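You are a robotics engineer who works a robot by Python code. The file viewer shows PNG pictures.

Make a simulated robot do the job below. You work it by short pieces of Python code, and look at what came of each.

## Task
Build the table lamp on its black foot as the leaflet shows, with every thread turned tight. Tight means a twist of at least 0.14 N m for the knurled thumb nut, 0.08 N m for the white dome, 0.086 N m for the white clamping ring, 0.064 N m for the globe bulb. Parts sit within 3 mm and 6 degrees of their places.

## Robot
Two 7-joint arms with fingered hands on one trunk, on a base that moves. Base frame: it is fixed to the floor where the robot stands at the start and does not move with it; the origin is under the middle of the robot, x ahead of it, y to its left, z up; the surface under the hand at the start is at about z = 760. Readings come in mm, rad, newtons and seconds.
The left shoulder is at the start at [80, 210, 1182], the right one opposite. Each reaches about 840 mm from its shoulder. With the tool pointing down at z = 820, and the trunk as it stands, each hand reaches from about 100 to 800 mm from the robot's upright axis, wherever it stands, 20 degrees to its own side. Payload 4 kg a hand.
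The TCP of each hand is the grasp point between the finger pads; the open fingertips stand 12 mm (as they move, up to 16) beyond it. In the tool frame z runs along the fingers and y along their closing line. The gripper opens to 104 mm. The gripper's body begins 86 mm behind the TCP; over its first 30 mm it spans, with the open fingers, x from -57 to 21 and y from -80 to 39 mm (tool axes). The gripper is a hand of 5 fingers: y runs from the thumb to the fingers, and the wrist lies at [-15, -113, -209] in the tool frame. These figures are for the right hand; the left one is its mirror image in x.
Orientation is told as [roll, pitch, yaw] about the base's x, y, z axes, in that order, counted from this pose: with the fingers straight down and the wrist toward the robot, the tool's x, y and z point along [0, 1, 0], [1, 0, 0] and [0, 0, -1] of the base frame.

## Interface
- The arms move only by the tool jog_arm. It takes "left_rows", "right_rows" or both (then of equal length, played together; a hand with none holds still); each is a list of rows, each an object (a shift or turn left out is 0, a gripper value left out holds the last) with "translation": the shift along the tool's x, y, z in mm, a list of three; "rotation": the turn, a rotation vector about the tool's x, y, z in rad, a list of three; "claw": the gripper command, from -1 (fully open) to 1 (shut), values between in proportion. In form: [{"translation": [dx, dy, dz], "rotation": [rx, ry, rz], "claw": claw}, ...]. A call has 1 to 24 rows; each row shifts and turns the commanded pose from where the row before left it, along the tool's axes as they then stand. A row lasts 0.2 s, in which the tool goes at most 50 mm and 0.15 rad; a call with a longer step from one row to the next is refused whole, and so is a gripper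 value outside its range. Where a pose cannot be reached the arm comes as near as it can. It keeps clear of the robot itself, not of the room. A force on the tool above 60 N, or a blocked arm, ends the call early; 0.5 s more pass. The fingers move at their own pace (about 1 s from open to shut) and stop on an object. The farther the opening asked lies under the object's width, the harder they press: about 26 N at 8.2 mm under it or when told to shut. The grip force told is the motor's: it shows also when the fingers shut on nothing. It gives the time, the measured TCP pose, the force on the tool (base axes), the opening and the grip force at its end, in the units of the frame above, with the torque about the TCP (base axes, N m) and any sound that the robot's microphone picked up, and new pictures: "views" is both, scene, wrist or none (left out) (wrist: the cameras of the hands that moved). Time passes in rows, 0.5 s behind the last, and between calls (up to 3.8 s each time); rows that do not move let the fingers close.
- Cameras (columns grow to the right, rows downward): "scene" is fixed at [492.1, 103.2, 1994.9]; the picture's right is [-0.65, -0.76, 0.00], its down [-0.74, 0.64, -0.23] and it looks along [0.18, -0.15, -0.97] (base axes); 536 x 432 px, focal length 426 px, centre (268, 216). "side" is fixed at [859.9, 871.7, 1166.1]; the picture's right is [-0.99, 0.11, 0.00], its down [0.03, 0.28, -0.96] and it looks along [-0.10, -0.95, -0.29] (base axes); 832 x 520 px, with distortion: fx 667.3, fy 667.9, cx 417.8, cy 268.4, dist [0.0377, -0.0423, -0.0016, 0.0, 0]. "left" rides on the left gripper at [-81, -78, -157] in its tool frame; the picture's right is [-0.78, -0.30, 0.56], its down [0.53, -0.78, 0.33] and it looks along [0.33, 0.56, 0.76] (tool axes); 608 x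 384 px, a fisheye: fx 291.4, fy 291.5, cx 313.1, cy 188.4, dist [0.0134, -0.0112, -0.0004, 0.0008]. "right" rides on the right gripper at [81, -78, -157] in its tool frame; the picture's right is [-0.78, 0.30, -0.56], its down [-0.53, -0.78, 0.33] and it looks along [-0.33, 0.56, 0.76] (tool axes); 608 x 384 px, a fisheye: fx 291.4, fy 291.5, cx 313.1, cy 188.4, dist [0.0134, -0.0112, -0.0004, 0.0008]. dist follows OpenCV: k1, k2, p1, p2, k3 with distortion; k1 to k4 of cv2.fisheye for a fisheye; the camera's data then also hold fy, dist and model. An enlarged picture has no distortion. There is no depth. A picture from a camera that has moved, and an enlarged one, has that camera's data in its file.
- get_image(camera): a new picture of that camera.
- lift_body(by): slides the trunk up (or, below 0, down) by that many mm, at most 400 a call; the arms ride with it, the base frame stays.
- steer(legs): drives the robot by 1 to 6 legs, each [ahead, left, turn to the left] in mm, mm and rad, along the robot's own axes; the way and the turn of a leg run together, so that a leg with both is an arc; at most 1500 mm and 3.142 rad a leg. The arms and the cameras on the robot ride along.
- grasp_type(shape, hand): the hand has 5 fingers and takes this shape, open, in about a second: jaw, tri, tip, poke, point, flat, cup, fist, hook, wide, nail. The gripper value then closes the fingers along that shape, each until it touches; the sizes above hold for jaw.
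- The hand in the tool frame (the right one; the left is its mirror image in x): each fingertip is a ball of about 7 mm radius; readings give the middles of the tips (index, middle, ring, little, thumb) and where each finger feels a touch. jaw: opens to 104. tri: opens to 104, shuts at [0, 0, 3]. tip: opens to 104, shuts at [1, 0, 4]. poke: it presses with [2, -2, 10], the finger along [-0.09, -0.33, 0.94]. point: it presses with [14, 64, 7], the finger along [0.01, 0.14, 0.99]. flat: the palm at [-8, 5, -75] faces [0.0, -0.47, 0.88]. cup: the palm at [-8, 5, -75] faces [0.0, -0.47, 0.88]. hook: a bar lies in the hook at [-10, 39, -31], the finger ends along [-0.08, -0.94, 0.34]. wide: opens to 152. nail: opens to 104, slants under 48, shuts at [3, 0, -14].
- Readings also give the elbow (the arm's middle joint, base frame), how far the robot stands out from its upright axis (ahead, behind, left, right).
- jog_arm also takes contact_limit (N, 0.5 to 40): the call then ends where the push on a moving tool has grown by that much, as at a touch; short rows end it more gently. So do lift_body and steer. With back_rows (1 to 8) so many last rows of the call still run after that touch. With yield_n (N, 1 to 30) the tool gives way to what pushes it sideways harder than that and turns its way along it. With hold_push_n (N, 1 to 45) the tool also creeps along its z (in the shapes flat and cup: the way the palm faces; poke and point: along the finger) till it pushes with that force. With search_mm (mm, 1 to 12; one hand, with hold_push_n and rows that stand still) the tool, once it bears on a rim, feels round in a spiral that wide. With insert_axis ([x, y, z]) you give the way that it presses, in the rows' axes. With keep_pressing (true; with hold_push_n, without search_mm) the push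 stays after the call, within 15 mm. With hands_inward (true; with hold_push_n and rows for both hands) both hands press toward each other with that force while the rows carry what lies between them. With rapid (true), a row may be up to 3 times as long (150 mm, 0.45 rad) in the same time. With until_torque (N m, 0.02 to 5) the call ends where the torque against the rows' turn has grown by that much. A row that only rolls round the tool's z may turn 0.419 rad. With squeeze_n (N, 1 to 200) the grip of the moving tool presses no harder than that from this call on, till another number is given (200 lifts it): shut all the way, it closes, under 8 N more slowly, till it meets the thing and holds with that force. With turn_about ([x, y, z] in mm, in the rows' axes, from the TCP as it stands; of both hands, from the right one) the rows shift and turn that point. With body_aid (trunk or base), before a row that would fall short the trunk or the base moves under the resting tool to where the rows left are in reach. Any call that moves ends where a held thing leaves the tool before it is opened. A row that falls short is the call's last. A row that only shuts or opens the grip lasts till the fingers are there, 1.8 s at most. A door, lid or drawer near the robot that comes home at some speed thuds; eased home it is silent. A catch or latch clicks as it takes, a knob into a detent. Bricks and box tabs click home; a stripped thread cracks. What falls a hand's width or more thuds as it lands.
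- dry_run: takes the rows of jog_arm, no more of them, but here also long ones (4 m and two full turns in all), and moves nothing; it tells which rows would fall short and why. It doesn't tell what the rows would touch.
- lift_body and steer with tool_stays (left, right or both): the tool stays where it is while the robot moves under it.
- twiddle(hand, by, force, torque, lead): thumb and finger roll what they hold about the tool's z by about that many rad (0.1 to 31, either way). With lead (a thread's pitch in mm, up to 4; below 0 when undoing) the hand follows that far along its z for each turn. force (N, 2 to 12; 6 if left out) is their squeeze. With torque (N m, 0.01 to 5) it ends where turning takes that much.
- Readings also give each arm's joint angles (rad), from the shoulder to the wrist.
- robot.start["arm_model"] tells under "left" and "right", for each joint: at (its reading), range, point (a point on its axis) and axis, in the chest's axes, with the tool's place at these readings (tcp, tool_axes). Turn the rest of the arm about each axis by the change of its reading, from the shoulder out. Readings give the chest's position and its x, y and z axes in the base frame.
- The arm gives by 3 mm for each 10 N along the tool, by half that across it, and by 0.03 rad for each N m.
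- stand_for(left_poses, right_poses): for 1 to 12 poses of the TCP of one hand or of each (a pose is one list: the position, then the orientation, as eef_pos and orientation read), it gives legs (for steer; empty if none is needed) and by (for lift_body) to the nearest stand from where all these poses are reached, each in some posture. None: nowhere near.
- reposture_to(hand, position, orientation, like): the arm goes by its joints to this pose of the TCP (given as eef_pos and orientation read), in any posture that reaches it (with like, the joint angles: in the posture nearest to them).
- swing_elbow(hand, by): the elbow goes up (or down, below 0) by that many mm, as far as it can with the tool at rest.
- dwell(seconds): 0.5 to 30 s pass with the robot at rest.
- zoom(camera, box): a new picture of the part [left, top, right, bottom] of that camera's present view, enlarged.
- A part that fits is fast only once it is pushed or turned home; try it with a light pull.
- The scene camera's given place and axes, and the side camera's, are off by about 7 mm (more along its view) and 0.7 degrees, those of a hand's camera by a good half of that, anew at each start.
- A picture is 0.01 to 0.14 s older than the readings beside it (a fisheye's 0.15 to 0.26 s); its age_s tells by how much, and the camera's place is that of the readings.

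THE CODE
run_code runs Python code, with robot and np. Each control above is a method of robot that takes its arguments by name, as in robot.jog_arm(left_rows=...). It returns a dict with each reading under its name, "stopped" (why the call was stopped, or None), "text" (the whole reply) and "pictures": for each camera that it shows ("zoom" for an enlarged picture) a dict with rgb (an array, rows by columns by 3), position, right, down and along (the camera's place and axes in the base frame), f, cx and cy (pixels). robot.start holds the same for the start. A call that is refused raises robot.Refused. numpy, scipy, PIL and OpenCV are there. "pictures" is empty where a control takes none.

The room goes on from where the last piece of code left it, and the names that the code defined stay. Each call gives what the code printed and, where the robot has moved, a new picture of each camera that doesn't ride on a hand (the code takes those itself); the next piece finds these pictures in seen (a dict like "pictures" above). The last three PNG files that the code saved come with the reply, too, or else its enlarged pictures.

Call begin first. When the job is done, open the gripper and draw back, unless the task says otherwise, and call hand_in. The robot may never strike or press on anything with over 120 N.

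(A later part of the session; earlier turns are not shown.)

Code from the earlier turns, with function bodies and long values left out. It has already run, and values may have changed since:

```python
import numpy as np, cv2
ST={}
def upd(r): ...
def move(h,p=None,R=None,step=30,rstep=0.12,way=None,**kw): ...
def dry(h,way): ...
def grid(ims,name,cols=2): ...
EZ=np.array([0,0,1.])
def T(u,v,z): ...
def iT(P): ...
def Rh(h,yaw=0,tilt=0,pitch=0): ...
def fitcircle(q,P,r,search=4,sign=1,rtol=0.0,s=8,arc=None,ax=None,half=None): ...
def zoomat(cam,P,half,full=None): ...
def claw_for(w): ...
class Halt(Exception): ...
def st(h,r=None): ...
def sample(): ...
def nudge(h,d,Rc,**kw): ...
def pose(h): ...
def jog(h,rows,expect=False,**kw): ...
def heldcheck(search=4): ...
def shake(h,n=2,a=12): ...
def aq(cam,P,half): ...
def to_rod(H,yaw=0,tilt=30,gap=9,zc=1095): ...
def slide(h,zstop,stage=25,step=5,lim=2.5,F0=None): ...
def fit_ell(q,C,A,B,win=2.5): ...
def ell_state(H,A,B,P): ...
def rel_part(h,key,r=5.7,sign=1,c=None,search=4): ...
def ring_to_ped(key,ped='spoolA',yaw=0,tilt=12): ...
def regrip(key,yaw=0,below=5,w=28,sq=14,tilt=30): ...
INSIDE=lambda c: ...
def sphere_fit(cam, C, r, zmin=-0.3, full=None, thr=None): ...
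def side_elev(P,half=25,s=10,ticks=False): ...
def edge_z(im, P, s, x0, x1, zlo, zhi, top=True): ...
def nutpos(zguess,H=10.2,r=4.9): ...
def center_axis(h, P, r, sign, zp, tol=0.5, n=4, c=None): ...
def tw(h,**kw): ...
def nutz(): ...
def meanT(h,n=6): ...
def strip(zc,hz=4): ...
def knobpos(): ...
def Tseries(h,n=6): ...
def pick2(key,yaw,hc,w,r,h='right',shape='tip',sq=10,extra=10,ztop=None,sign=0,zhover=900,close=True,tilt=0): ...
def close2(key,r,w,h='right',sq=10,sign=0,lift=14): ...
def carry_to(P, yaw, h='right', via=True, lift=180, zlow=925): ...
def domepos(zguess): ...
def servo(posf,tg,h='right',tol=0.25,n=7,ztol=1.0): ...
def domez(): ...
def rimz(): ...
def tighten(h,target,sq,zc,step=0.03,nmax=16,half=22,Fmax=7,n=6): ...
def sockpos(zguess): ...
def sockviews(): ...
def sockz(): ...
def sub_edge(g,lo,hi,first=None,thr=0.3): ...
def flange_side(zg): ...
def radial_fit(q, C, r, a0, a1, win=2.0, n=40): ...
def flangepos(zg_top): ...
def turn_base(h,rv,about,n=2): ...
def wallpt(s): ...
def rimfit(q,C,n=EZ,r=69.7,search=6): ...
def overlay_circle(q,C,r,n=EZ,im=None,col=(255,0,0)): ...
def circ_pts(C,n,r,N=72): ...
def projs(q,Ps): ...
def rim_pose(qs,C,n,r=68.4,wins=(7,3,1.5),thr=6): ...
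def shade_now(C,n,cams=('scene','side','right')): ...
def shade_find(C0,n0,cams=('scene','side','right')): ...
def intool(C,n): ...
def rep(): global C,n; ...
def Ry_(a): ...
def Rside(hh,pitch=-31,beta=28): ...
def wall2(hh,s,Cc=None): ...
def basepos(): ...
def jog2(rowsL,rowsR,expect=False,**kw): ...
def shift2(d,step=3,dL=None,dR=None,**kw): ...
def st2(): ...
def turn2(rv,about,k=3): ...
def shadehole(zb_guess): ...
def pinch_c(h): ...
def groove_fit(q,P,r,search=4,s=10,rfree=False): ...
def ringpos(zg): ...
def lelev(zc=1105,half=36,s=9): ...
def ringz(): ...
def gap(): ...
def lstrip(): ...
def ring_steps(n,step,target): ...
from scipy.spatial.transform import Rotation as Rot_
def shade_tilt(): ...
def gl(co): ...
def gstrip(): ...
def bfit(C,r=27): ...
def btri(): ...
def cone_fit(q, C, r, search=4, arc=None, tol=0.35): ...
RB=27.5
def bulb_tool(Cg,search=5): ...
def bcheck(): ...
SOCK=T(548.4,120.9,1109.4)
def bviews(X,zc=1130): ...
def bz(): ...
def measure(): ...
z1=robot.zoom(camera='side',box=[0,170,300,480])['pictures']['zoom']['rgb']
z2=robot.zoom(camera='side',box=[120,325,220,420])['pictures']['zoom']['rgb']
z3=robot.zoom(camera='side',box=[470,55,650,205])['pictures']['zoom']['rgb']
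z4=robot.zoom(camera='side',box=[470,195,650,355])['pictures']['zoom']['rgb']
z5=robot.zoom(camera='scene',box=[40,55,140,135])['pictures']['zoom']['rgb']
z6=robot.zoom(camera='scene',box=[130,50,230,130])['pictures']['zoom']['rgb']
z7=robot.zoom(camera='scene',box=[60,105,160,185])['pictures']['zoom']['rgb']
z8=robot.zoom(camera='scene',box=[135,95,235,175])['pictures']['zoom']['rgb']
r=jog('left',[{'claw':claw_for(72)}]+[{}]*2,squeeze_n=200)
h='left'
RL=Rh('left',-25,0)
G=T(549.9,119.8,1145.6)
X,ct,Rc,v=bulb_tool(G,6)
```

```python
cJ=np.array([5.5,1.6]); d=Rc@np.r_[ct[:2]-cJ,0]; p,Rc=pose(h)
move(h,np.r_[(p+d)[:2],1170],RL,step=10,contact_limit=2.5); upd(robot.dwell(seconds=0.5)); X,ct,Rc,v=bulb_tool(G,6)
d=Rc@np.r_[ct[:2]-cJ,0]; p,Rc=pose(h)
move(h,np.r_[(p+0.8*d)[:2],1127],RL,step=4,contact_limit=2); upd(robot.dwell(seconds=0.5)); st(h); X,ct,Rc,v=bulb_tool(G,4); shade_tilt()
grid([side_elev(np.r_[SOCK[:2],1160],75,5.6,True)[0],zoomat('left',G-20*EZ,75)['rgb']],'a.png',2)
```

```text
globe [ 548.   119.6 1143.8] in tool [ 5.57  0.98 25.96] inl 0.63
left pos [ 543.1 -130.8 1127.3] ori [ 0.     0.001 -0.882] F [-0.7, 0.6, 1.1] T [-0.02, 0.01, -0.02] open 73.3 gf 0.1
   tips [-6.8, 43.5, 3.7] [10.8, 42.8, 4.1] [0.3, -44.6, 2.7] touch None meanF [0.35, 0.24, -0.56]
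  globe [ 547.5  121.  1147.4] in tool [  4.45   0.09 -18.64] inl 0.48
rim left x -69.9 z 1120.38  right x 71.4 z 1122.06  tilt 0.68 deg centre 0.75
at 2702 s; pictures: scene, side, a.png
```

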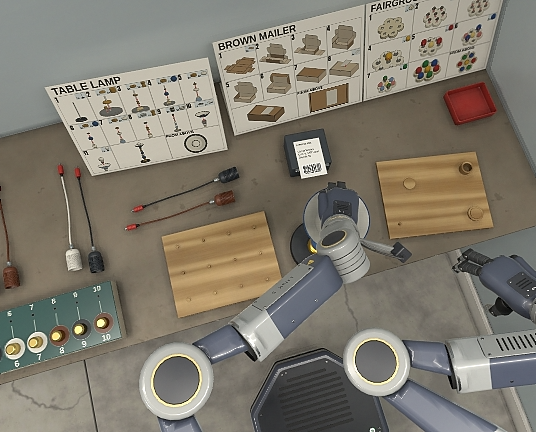

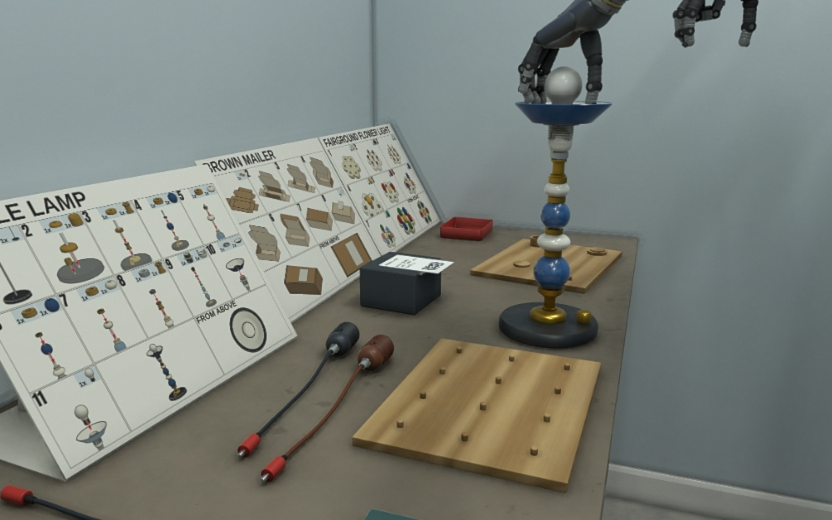

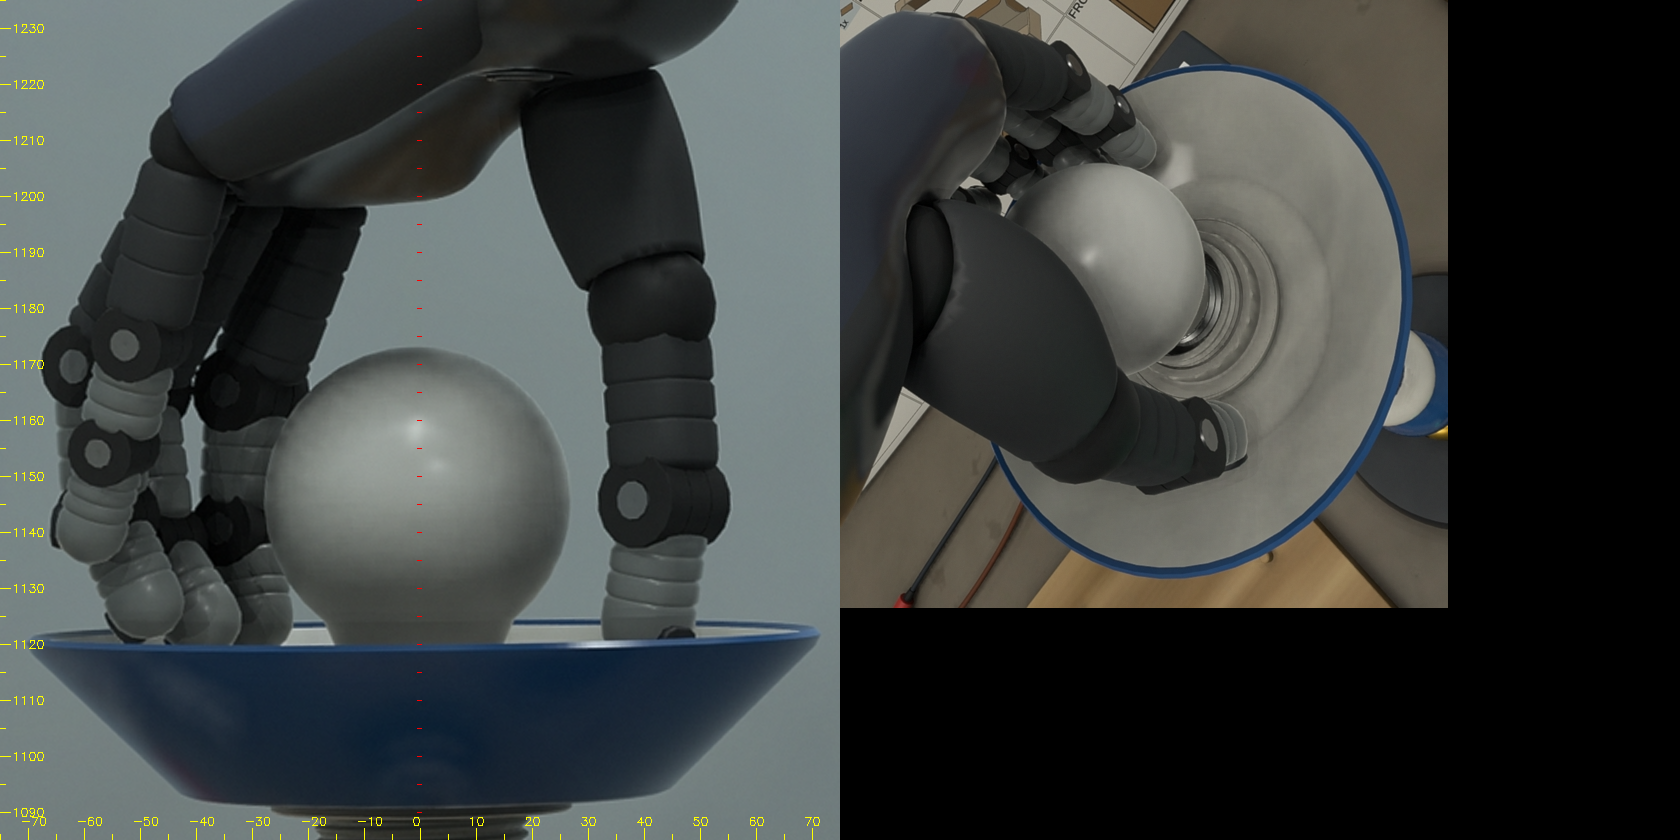

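```python
r=jog(h,[{'claw':claw_for(58)}]+[{}]*2,squeeze_n=200); st(h,r); print(ST['left_fingertips'])
p,Rc=pose(h); r=move(h,p-12*EZ,step=2,contact_limit=2); st(h,r); shade_tilt()
for i in range(10):
    r=nudge(h,-1.0*EZ,Rc); Tq,F,_=meanT(h,2); print(ST['left_eef_pos'],'F',iT(F).round(1),ST.get('left_touch'))
    if F[2]>1.2 or ST.get('left_touch'): break
shade_tilt()
grid([side_elev(np.r_[SOCK[:2],1140],75,5.6,True)[0],zoomat('left',G-30*EZ,75)['rgb']],'a.png',2)
```

```text
left pos [ 543.1 -130.8 1127.3] ori [ 0.     0.001 -0.882] F [-0.3, -0.8, -0.1] T [-0.02, 0.0, 0.03] open 57.3 gf 0.0
   tips [-6.0, 36.0, 4.0] [10.9, 36.1, 4.1] [0.3, -37.1, 2.3] touch None meanF [-0.1, 0.18, -0.12]
[[-6.0, 36.0, 4.0], [10.9, 36.1, 4.1], [26.7, 36.1, 0.6], [41.9, 34.8, -9.7], [0.3, -37.1, 2.3]]
left pos [ 542.2 -129.9 1116.7] ori [ 0.     0.001 -0.882] F [-0.2, 0.1, 0.5] T [-0.02, 0.02, 0.01] open 56.9 gf 0.0
   tips [-6.0, 36.0, 4.0] [10.9, 36.1, 4.1] [0.3, -37.1, 2.3] touch None meanF None
rim left x -70.2 z 1120.31  right x 71.6 z 1122.06  tilt 0.71 deg centre 0.69
[542.7, -129.2, 1114.3] F [0.6 0.3 0.2] None
[542.6, -130.5, 1112.8] F [-0.2 -0.1  0.4] None
[541.3, -129.9, 1112.6] F [-0.5  0.5  0.2] None
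[543.4, -131.6, 1111.7] F [ 0.2  0.1 -0.5] None
[543.0, -130.7, 1108.7] F [0.1 0.1 0.8] None
[542.0, -130.4, 1109.6] F [-0.1 -0.2  0.1] None
[543.8, -129.7, 1109.2] F [ 0.3 -1.2  0.6] [None, None, [30.9, 37.3, 7.9], None, [-4.7, -41.6, 12.1]]
rim left x -69.5 z 1120.88  right x 71.6 z 1121.75  tilt 0.36 deg centre 1.06
at 2715 s; pictures: scene, side, a.png
```

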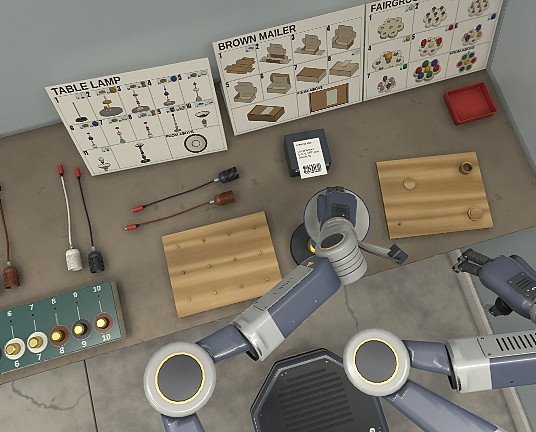

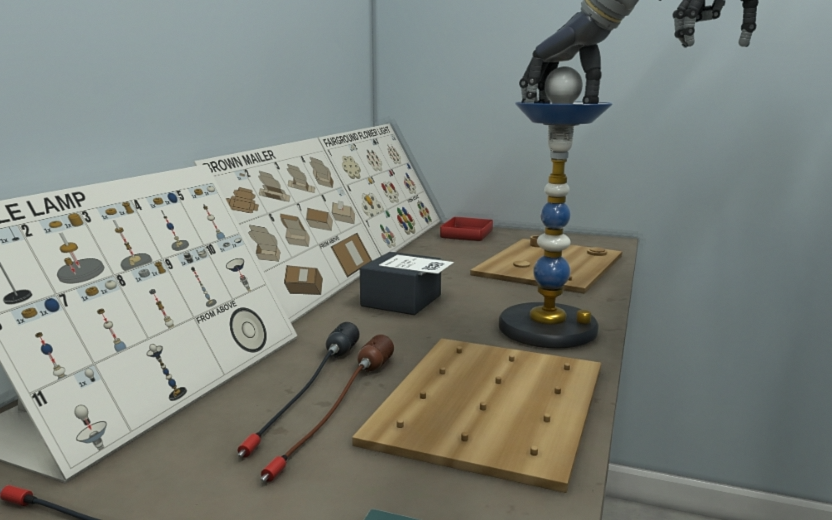

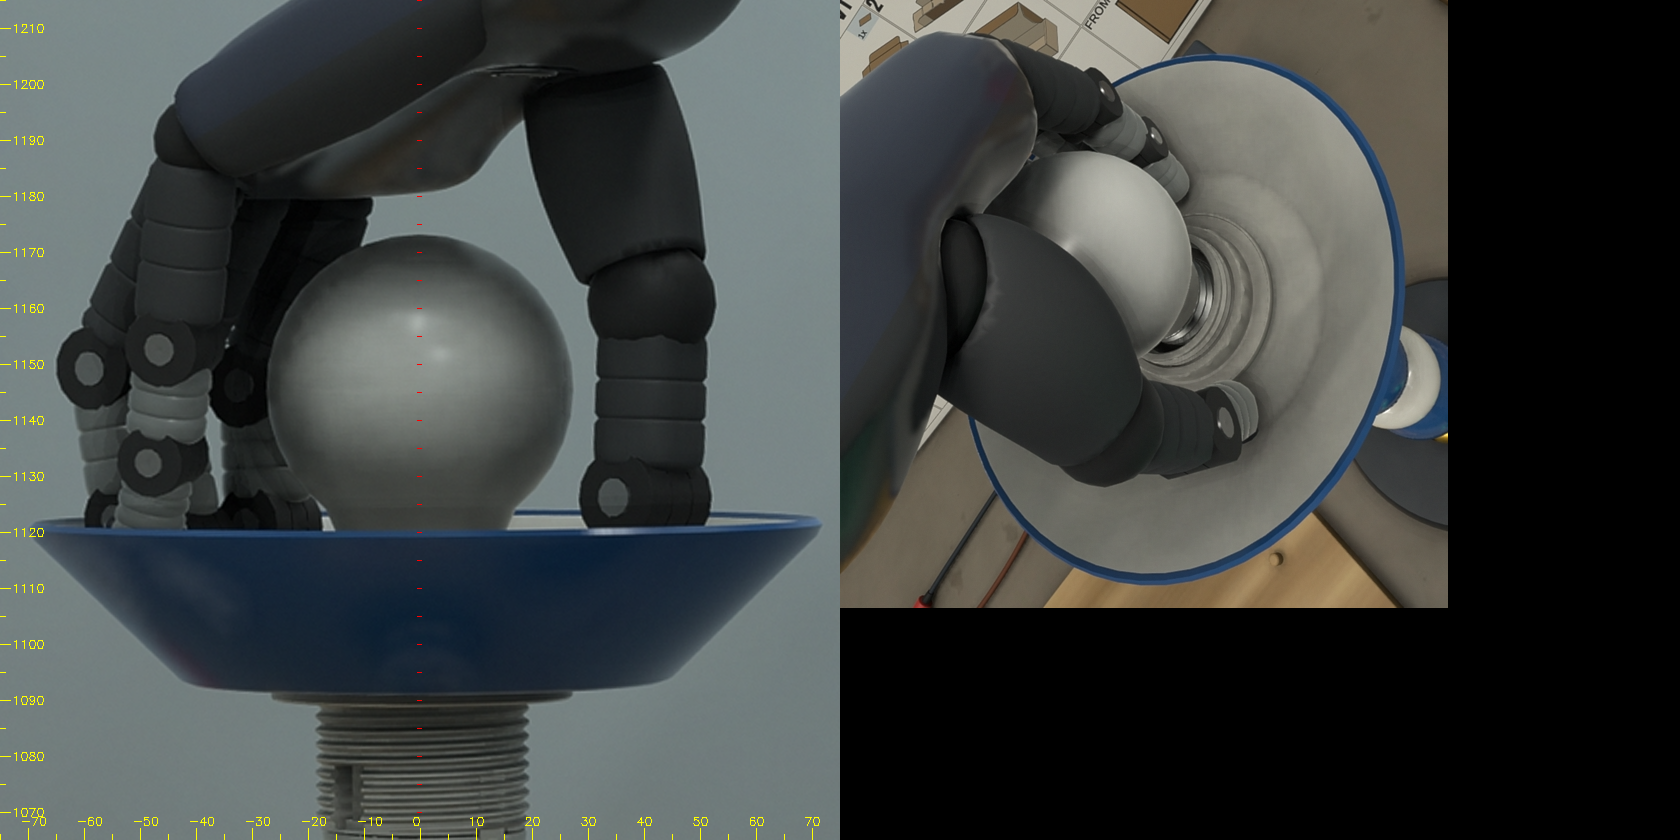

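```python
nudge(h,3*EZ,Rc); r=jog(h,[{'claw':claw_for(53)}]+[{}]*2,squeeze_n=200); print(ST['left_fingertips'])
p,Rc=pose(h); Rn=Rc@Rot_.from_rotvec([0,0.04,0]).as_matrix()
if (Rn@[27,0,0])[2]<0: Rn=Rc@Rot_.from_rotvec([0,-0.04,0]).as_matrix()
jog(h,[{'rotation':[float(x) for x in Rot_.from_matrix(Rc.T@Rn).as_rotvec()]}]); p,Rc=pose(h)
strips=[gstrip()]
def tshort(): return [None if t is None else [round(x) for x in t] for t in (ST.get('left_touch') or [None]*5)]
for i in range(11):
    r=nudge(h,-1.0*EZ,Rc); Tq,F,_=meanT(h,2); print(ST['left_eef_pos'],'F',iT(F).round(1),tshort(),end=' '); shade_tilt()
    if F[2]>2: strips.append(gstrip())
    if F[2]>11 or np.linalg.norm(F[:2])>3: break
grid(strips,'b.png',2)
grid([side_elev(np.r_[SOCK[:2],1140],75,5.6,True)[0],zoomat('left',G-30*EZ,75)['rgb']],'a.png',2)
```

```text
[[-6.3, 32.8, 4.5], [10.6, 33.6, 4.3], [26.2, 34.0, -0.2], [41.8, 36.1, -12.2], [0.0, -33.8, 3.1]]
[543.8, -129.6, 1109.5] F [0.  0.1 0.2] [None, None, None, None, None] rim left x -69.9 z 1120.75  right x 71.8 z 1121.75  tilt 0.40 deg centre 0.94
[544.5, -130.5, 1109.3] F [-0. -0.  0.] [None, None, None, None, None] rim left x -69.8 z 1120.75  right x 71.6 z 1121.81  tilt 0.43 deg centre 0.94
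[544.0, -130.8, 1108.6] F [-0.3  0.   0.5] [None, None, None, None, [-3, -38, 12]] rim left x -69.6 z 1120.88  right x 71.6 z 1121.75  tilt 0.35 deg centre 1.00
[544.0, -130.4, 1108.3] F [-0.6  0.6  1. ] [None, None, None, None, [-4, -39, 12]] rim left x -69.5 z 1121.06  right x 71.8 z 1121.62  tilt 0.23 deg centre 1.12
[542.2, -128.9, 1106.4] F [ 0.1 -0.5  3.4] [None, None, None, None, [-4, -38, 12]] rim left x -69.1 z 1121.44  right x 71.9 z 1121.38  tilt -0.03 deg centre 1.38
[543.3, -130.2, 1106.8] F [-0.3 -1.3  4.9] [None, None, None, None, [-4, -38, 12]] rim left x -69.0 z 1121.56  right x 72.0 z 1121.25  tilt -0.13 deg centre 1.50
[543.3, -130.4, 1107.1] F [-1.1 -0.8  7.8] [None, None, None, None, [-4, -39, 13]] rim left x -68.8 z 1121.88  right x 72.1 z 1120.94  tilt -0.38 deg centre 1.69
[542.1, -129.8, 1107.3] F [-0.5 -0.9  7.6] [None, None, None, None, [-4, -38, 12]] rim left x -68.8 z 1122.06  right x 72.2 z 1120.75  tilt -0.53 deg centre 1.75
[542.1, -130.0, 1107.1] F [-1.3 -0.1 10.8] [[-10, 36, 12], None, None, None, [-2, -38, 12]] rim left x -68.8 z 1121.94  right x 72.2 z 1120.69  tilt -0.51 deg centre 1.75
[542.7, -129.5, 1107.1] F [-0.7  0.5 10.3] [[-10, 36, 12], [6, 34, 13], None, None, [-4, -39, 12]] rim left x -68.9 z 1121.88  right x 72.2 z 1120.75  tilt -0.46 deg centre 1.69
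[543.0, -130.5, 1105.0] F [-1.6  0.6 11.4] [[-9, 36, 12], [8, 33, 12], None, None, [-4, -38, 11]] rim left x -68.8 z 1121.81  right x 72.1 z 1120.75  tilt -0.43 deg centre 1.69
at 2734 s; pictures: scene, side, b.png, a.png
```

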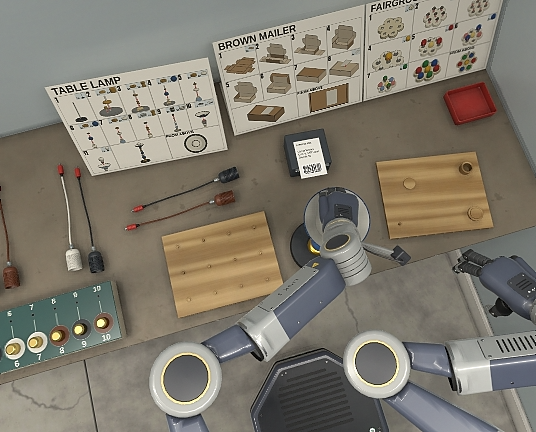

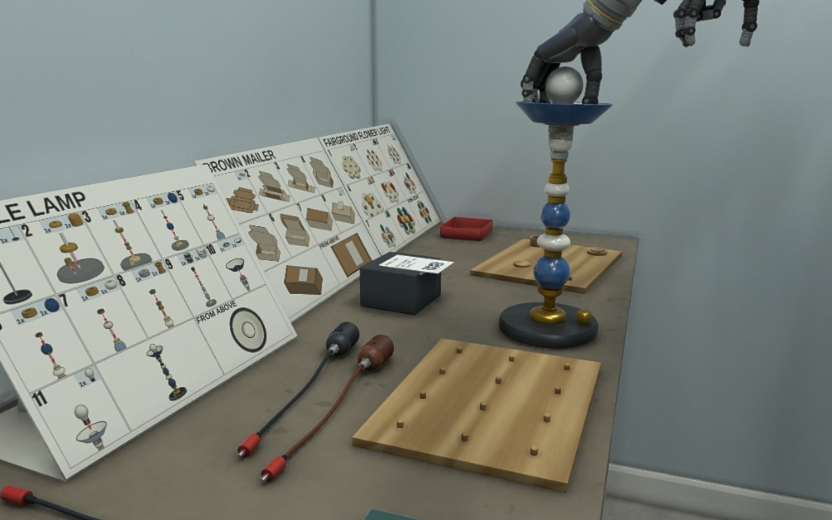

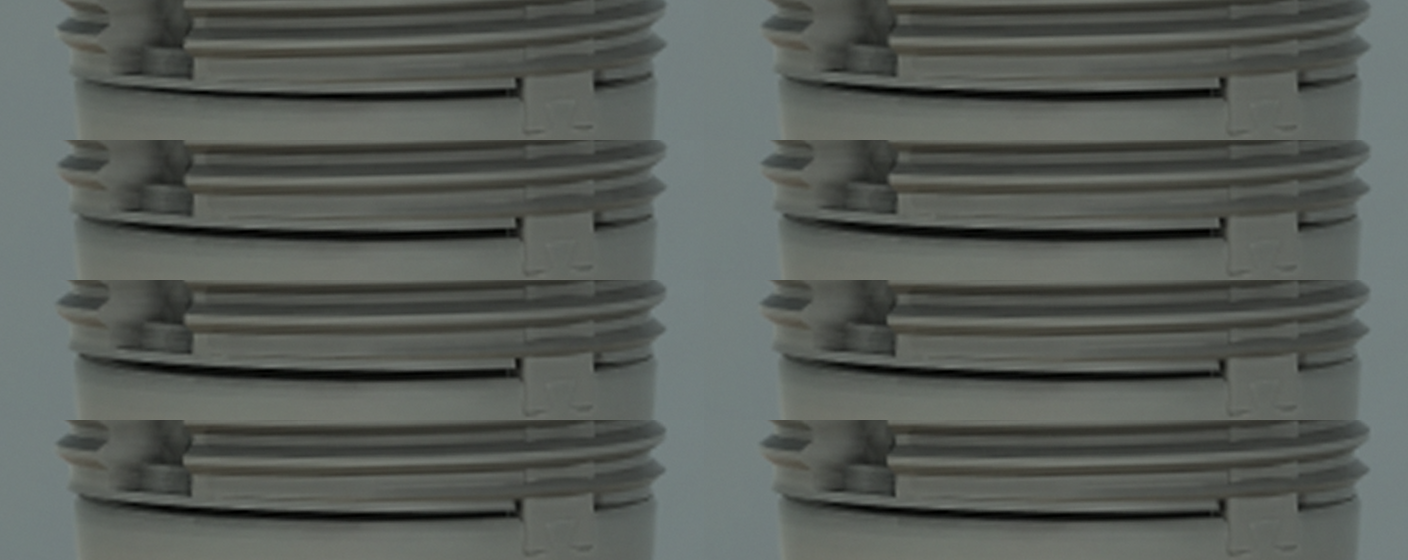

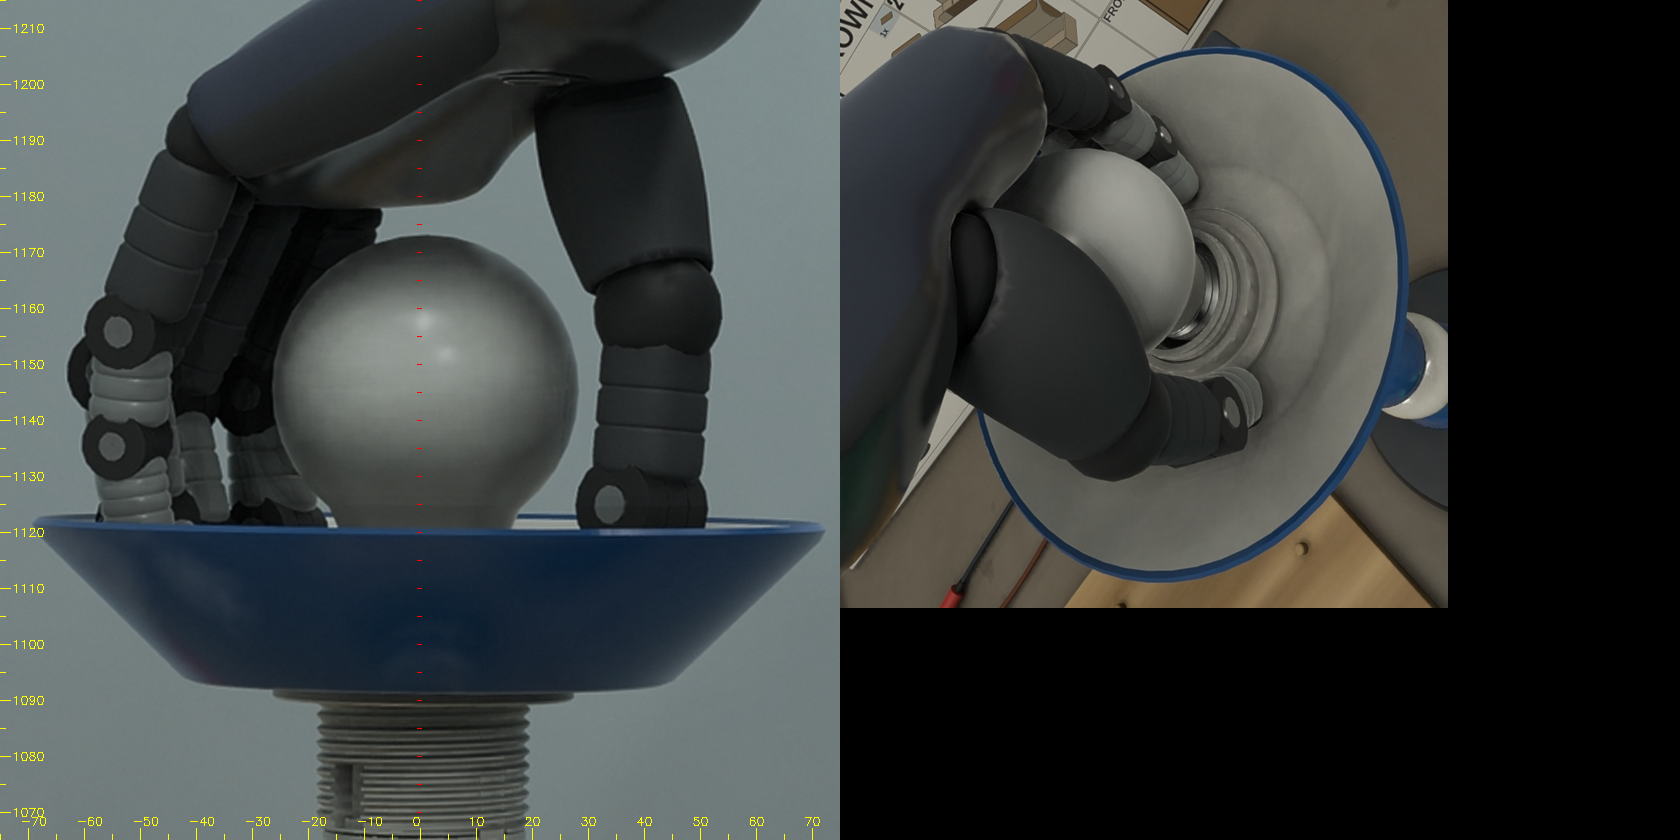

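```python
strips=[gstrip()]; ST.pop('heard',None)
for i in range(14):
    r=nudge(h,-1.0*EZ,Rc); Tq,F,_=meanT(h,2); print(ST['left_eef_pos'],'F',iT(F).round(1),tshort(),ST.get('heard'),'gz',bz(),end=' '); shade_tilt(); strips.append(gstrip())
    if F[2]>29 or np.linalg.norm(F[:2])>4: break
grid(strips,'b.png',2)
grid([side_elev(np.r_[SOCK[:2],1140],75,5.6,True)[0],zoomat('left',G-30*EZ,75)['rgb']],'a.png',2)
```

```text
[542.1, -130.6, 1106.2] F [-1.8  0.9 14.4] [[-10, 35, 12], [7, 33, 13], None, None, [-4, -39, 12]] None gz 1145.54 rim left x -69.0 z 1121.56  right x 72.1 z 1120.75  tilt -0.33 deg centre 1.56
[543.3, -130.5, 1107.6] F [-1.4  0.8 15.2] [[-10, 35, 12], [7, 34, 12], None, None, [-4, -40, 12]] None gz 1145.44 rim left x -69.0 z 1121.44  right x 72.1 z 1120.50  tilt -0.38 deg centre 1.56
[543.2, -130.6, 1107.5] F [-1.4  0.5 16.8] [[-10, 36, 12], [7, 33, 12], None, None, [-4, -39, 12]] None gz 1145.45 rim left x -69.0 z 1121.44  right x 72.2 z 1120.44  tilt -0.41 deg centre 1.62
[543.4, -130.7, 1107.3] F [-2.1  0.6 18.6] [[-10, 35, 11], None, None, None, [-4, -38, 11]] None gz 1145.28 rim left x -69.1 z 1121.25  right x 72.1 z 1120.44  tilt -0.33 deg centre 1.50
[544.4, -129.7, 1107.8] F [-2.1  0.2 19.6] [[-10, 36, 12], None, None, None, [-5, -39, 11]] None gz 1145.28 rim left x -69.2 z 1121.06  right x 72.0 z 1120.62  tilt -0.18 deg centre 1.38
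[544.5, -129.4, 1107.8] F [-1.9  2.3 23. ] [[-10, 36, 12], None, None, None, [-3, -39, 12]] None gz 1145.3 rim left x -69.0 z 1121.44  right x 72.2 z 1120.19  tilt -0.51 deg centre 1.62
[544.5, -129.4, 1107.8] F [-1.7  1.7 24.1] [[-10, 36, 11], None, None, None, [-4, -39, 12]] None gz 1145.31 rim left x -69.0 z 1121.44  right x 72.2 z 1120.25  tilt -0.48 deg centre 1.62
[544.6, -129.8, 1108.0] F [-2.2  1.2 26. ] [[-10, 35, 12], None, None, None, [-4, -40, 11]] None gz 1145.29 rim left x -69.0 z 1121.31  right x 72.1 z 1120.25  tilt -0.43 deg centre 1.56
[544.6, -129.7, 1107.9] F [-2.6  1.7 26.4] [[-10, 35, 12], [7, 31, 12], None, None, [-4, -39, 12]] None gz 1145.3 rim left x -68.9 z 1121.44  right x 72.2 z 1120.25  tilt -0.48 deg centre 1.69
[544.2, -129.7, 1107.7] F [-2.8  2.  29.6] [[-10, 36, 12], [7, 32, 12], None, None, [-3, -39, 12]] None gz 1145.28 rim left x -68.9 z 1121.44  right x 72.4 z 1120.06  tilt -0.56 deg centre 1.75
at 2750 s; pictures: scene, side, b.png, a.png
```

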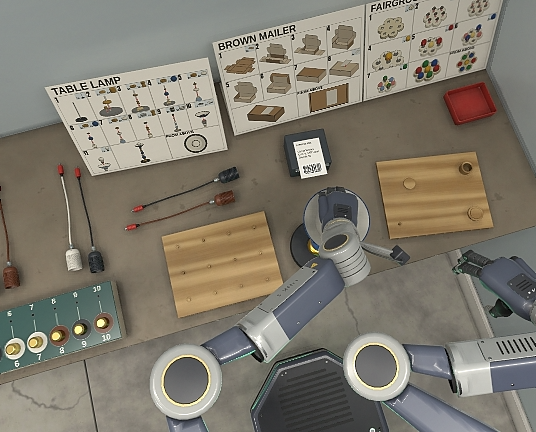

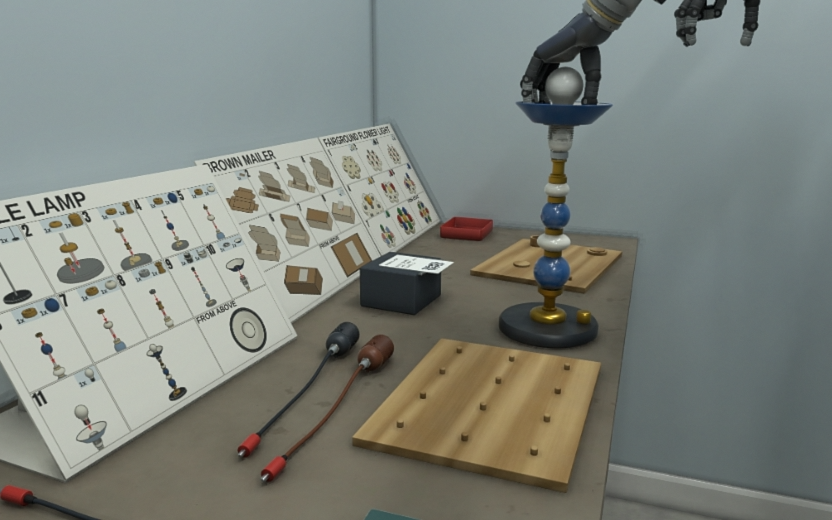

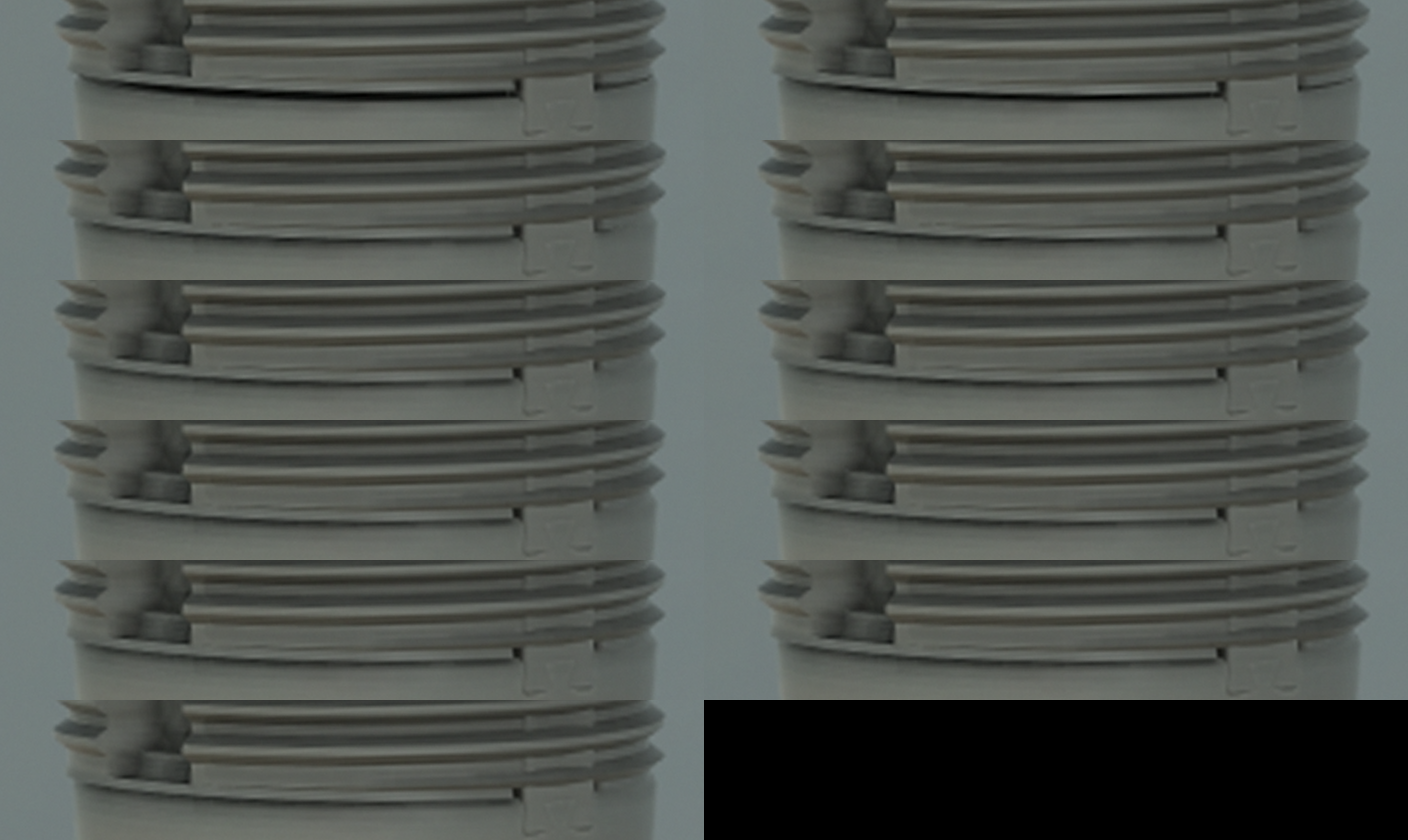

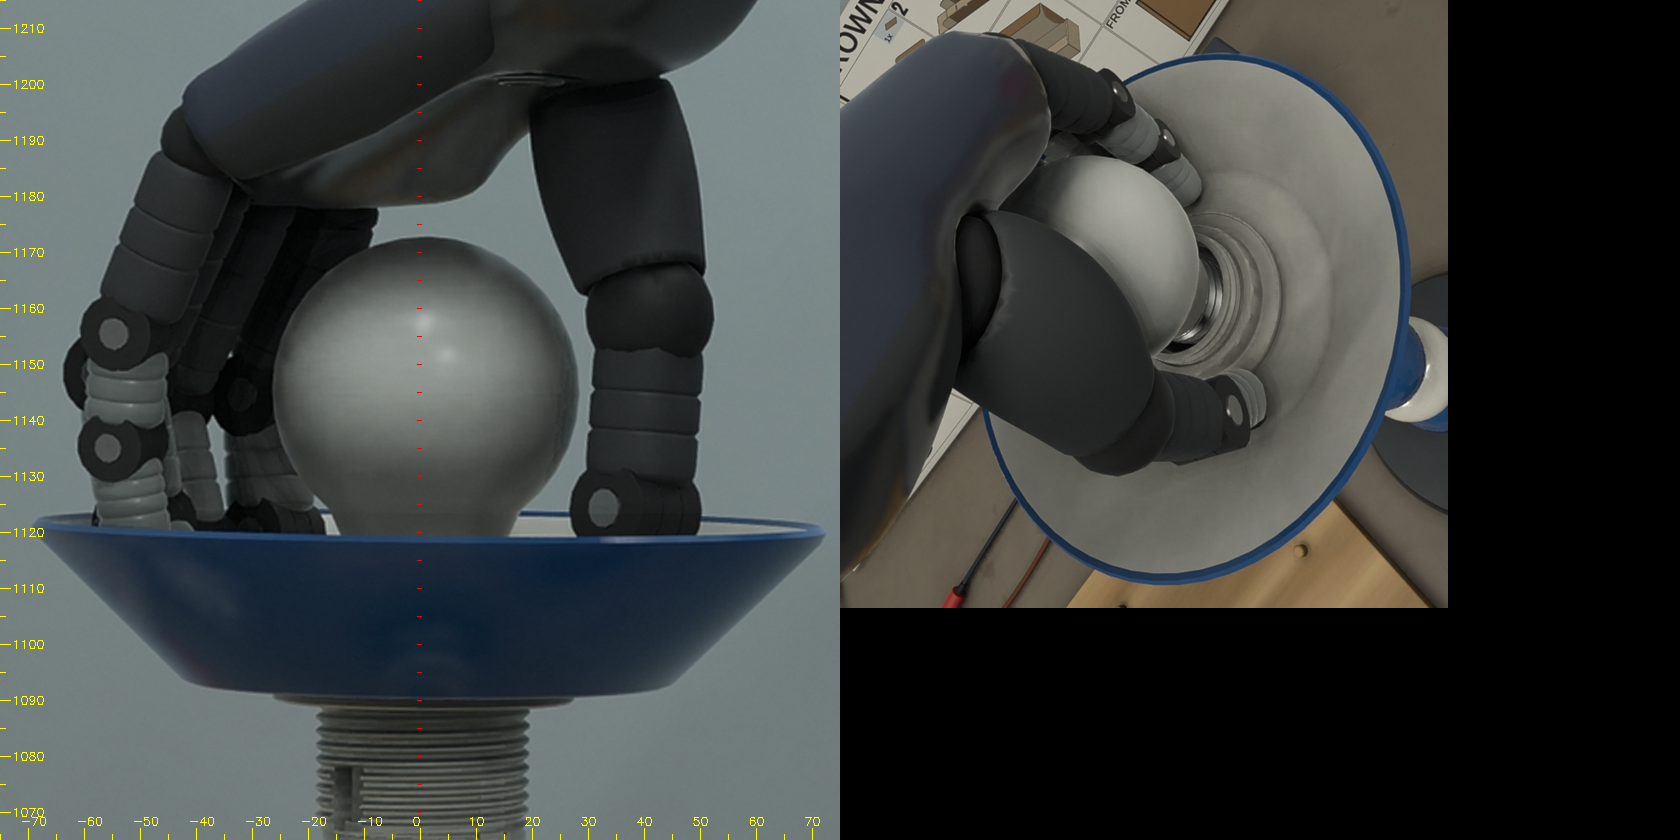

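```python
strips=[gstrip()]
def show():
    Tq,F,_=meanT(h,2); print(ST['left_eef_pos'],'F',iT(F).round(1),tshort(),'gz',bz(),end=' '); shade_tilt(); strips.append(gstrip()); return F
nudge(h,3*EZ,Rc); show()
p,Rc=pose(h); rv=np.array([0.016,0,0])
if (Rc@Rot_.from_rotvec(rv).as_matrix()@[0,-38,0])[2]<(Rc@[0,-38,0])[2]: rv=-rv
jog(h,[{'rotation':[float(x) for x in rv],'translation':[0,0,-1.5]}]); show()
for i in range(9):
    try: nudge(h,2.0*EZ,Rc,expect=True)
    except Halt as ex: print('(tips left the floor)')
    F=show()
    if F[2]<0.7 and not ST.get('left_touch'): break
grid(strips,'b.png',2); st(h)
```

```text
[544.3, -129.4, 1107.9] F [-2.   2.2 23.6] [[-10, 36, 12], None, None, None, [-4, -38, 12]] gz 1145.3 rim left x -69.0 z 1121.38  right x 72.1 z 1120.25  tilt -0.46 deg centre 1.56
[544.1, -131.6, 1107.7] F [-1.4  1.1 21.2] [[-10, 36, 11], [6, 33, 12], None, None, [-5, -38, 12]] gz 1145.27 rim left x -69.2 z 1121.00  right x 72.0 z 1120.56  tilt -0.18 deg centre 1.38
[544.2, -132.0, 1108.0] F [-1.5 -0.6 16.5] [[-10, 36, 12], None, None, None, [-4, -38, 13]] gz 1145.25 rim left x -69.4 z 1120.75  right x 71.9 z 1120.81  tilt 0.03 deg centre 1.25
[543.3, -130.6, 1106.4] F [-1.1  0.8 14.8] [[-9, 35, 12], None, None, None, [-5, -38, 12]] gz 1145.25 rim left x -69.5 z 1120.69  right x 71.8 z 1120.88  tilt 0.08 deg centre 1.12
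[543.4, -130.5, 1106.4] F [-0.7  0.3 10.8] [[-11, 35, 12], None, None, None, None] gz 1145.24 rim left x -69.6 z 1120.44  right x 71.6 z 1121.06  tilt 0.25 deg centre 1.00
[543.4, -130.1, 1106.8] F [-1.1 -0.1  7.6] [[-11, 36, 11], None, None, None, [-4, -38, 11]] gz 1145.25 rim left x -69.8 z 1120.44  right x 71.6 z 1121.06  tilt 0.25 deg centre 0.94
[542.2, -130.0, 1106.4] F [-0.2  0.   4.5] [[-10, 36, 12], None, None, None, None] gz 1145.22 rim left x -69.8 z 1120.38  right x 71.6 z 1121.12  tilt 0.30 deg centre 0.94
[541.8, -129.4, 1106.5] F [ 0.7 -0.7  2.8] [[-10, 36, 12], None, None, None, None] gz 1145.26 rim left x -69.8 z 1120.50  right x 71.8 z 1121.06  tilt 0.23 deg centre 1.00
[543.1, -129.2, 1108.5] F [0.5 0.5 0.4] [[-10, 35, 12], None, None, None, None] gz 1145.18 rim left x -69.6 z 1120.50  right x 71.8 z 1121.00  tilt 0.20 deg centre 1.06
[543.3, -129.8, 1110.1] F [-0.3 -0.2 -0. ] [None, None, None, None, None] gz 1145.27 rim left x -70.0 z 1120.50  right x 72.0 z 1121.00  tilt 0.20 deg centre 1.00
Traceback (most recent call last):
  File "code252", line 13, in <module>
    grid(strips,'b.png',2); st(h)
                            ~~^^^
  File "code32", line 2, in st
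    show(h); r=r or ST; ft=ST[h+'_fingertips']; print('   tips',ft[0],ft[1],ft[4],'touch',r.get(h+'_touch'),'meanF',r.get(h+'_mean force'))
    ~~~~^^^
TypeError: show() takes 0 positional arguments but 1 was given
at 2765 s; pictures: scene, side, b.png
```

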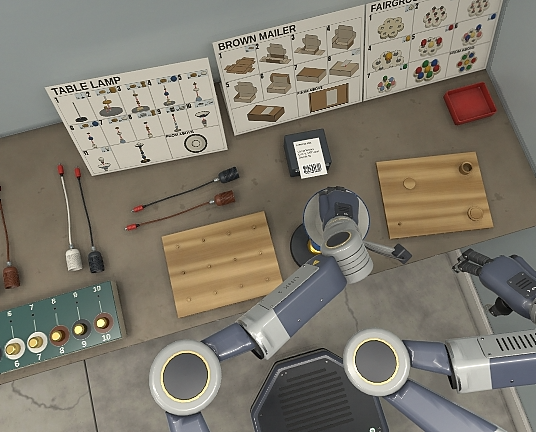

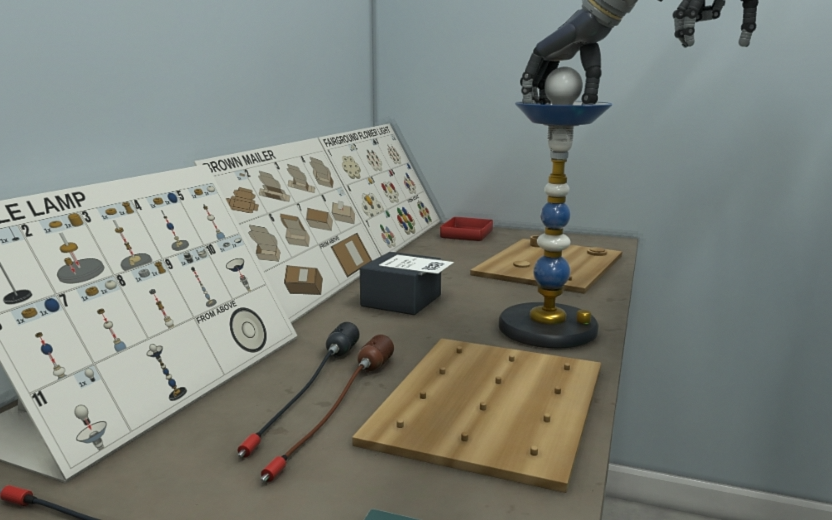

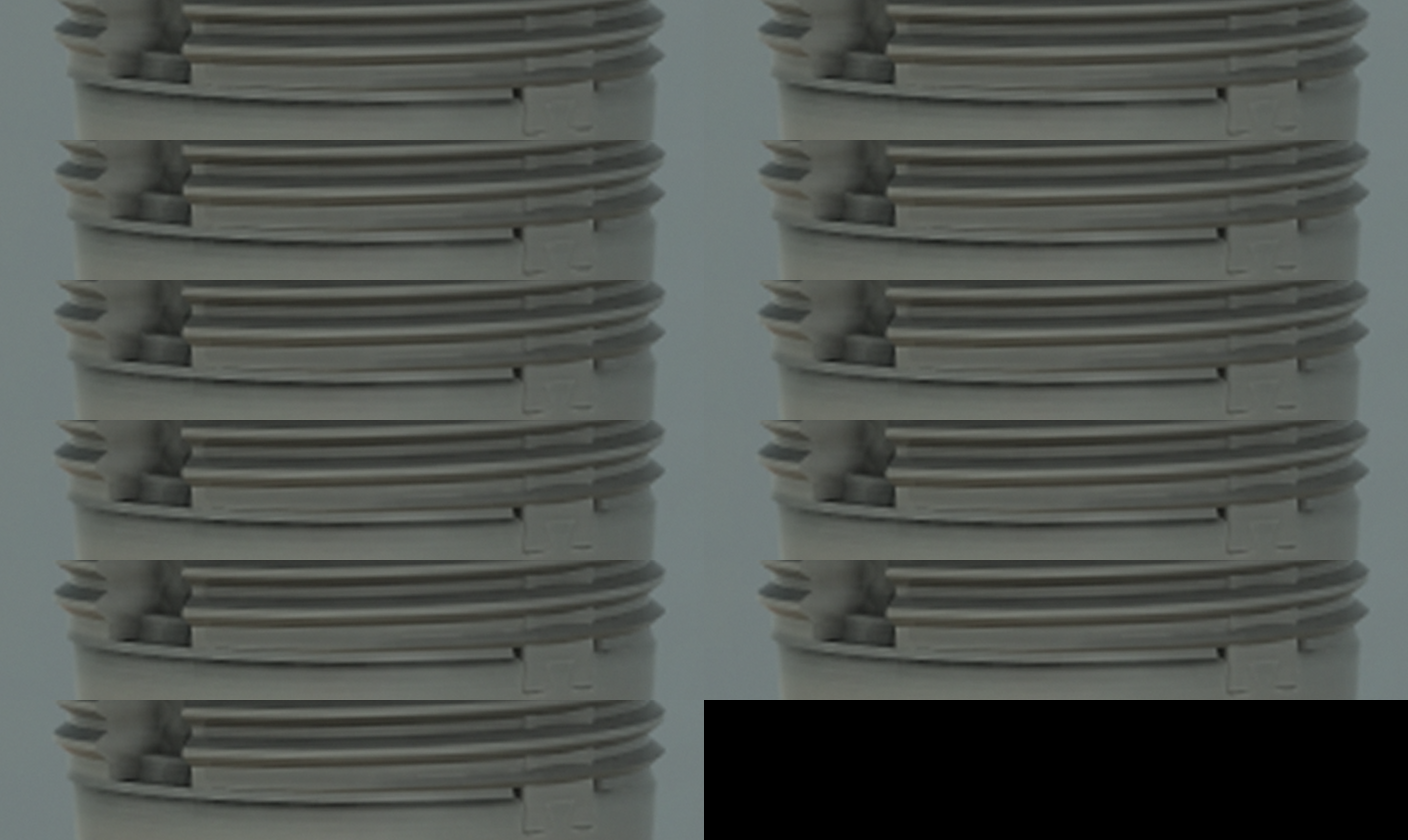

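```python
def show(h): print(h,'pos',ST[h+'_eef_pos'],'ori',ST[h+'_orientation'],'F',ST[h+'_ft_force'],'open',ST[h+'_opening'])
p,Rc=pose(h); move(h,p+15*EZ,step=2.5,contact_limit=2.5); st(h)
r=jog(h,[{'claw':claw_for(76)}]+[{}]*2,squeeze_n=200); st(h,r)
p,Rc=pose(h); move(h,p+40*EZ,step=4,contact_limit=2.5); p,Rc=pose(h); move(h,np.r_[p[:2],1240],RL,step=10,contact_limit=3); st(h)
way=[(T(400,340,1240),RL),(T(330,420,1230),RL)]; t=dry(h,way); print(t[:80])
if t.startswith('every'): move(h,way=way,step=16,contact_limit=4)
jog('left',[{'claw':-1}]); jog('right',[{'claw':-1}]); upd(robot.dwell(seconds=3)); st('left'); st('right'); print(iT(ST['left_elbow']).round(),iT(ST['right_elbow']).round(),ST.get('heard'))
G=np.r_[SOCK[:2],1145.0]; o,ax,al,fr,vv=cone_fit(aq('scene',G,44),G,RB); Y=o+ax*(G[2]-o[2])/ax[2]; print('globe off axis',iT(Y-G).round(2),'inl %.2f'%fr,'z',bz())
P=np.r_[SOCK[:2],1120.8]; X,rr,sc,vis=fitcircle(aq('scene',P,85),P,68.6,3,0,rtol=0.008,s=5); print('shade off axis',iT(X-P).round(2),'sc %.2f'%sc); print('knob',knobpos()); shade_tilt()
grid([side_elev(np.r_[SOCK[:2],1100],85,5,True)[0],side_elev(np.r_[SOCK[:2],1058],28,15,True)[0],side_elev(np.r_[SOCK[:2],960],230,1.85,False)[0],vis],'a.png',2)
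```

```text
left pos [544.5, -130.1, 1126.2] ori [0.044, 0.015, -0.884] F [-0.1, 0.5, 0.2] open 52.7
   tips [-6.8, 32.7, 4.9] [10.7, 33.6, 4.2] [0.1, -34.2, 3.2] touch None meanF None
left pos [543.7, -130.7, 1126.6] ori [0.044, 0.017, -0.884] F [0.1, -0.3, 0.5] open 73.5
   tips [-5.9, 44.8, 4.6] [10.8, 45.2, 3.7] [-1.1, -45.2, 2.8] touch None meanF [0.0, -0.11, 0.04]
left pos [543.2, -129.1, 1239.1] ori [0.002, 0.004, -0.877] F [0.4, 0.5, -0.6] open 73.5
   tips [-5.9, 44.8, 4.6] [10.8, 45.2, 3.7] [-1.1, -45.2, 2.8] touch None meanF None
every row is in reach
left fingertips at the last pose, as now bent (base frame)
left pos [479.7, 236.7, 1228.1] ori [-0.008, 0.003, -0.885] F [0.3, 0.5, 0.3] open 103.5
   tips [-6.2, 58.9, 2.8] [10.8, 59.0, 4.1] [-0.1, -58.6, 2.5] touch None meanF [-0.04, 0.0, -0.14]
right pos [281.3, -201.7, 1215.2] ori [-0.001, 0.0, -0.182] F [0.2, -1.0, -0.5] open 95.6
   tips [9.1, 58.6, 2.8] [-9.4, 59.4, 3.9] [0.6, -59.8, 0.7] touch None meanF [0.01, -0.13, 0.39]
[  70.  737. 1446.] [ 282.  181. 1344.] None
globe off axis [ 0.9  -0.41  0.  ] inl 0.80 z 1145.52
shade off axis [ 0.02 -0.5   0.  ] sc 2.11
knob (array([491.3 , 121.36, 802.  ]), np.float64(9.35), 1.01)
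rim left x -69.8 z 1120.69  right x 71.8 z 1121.06  tilt 0.15 deg centre 1.00
at 2810 s; pictures: scene, side, a.png
```

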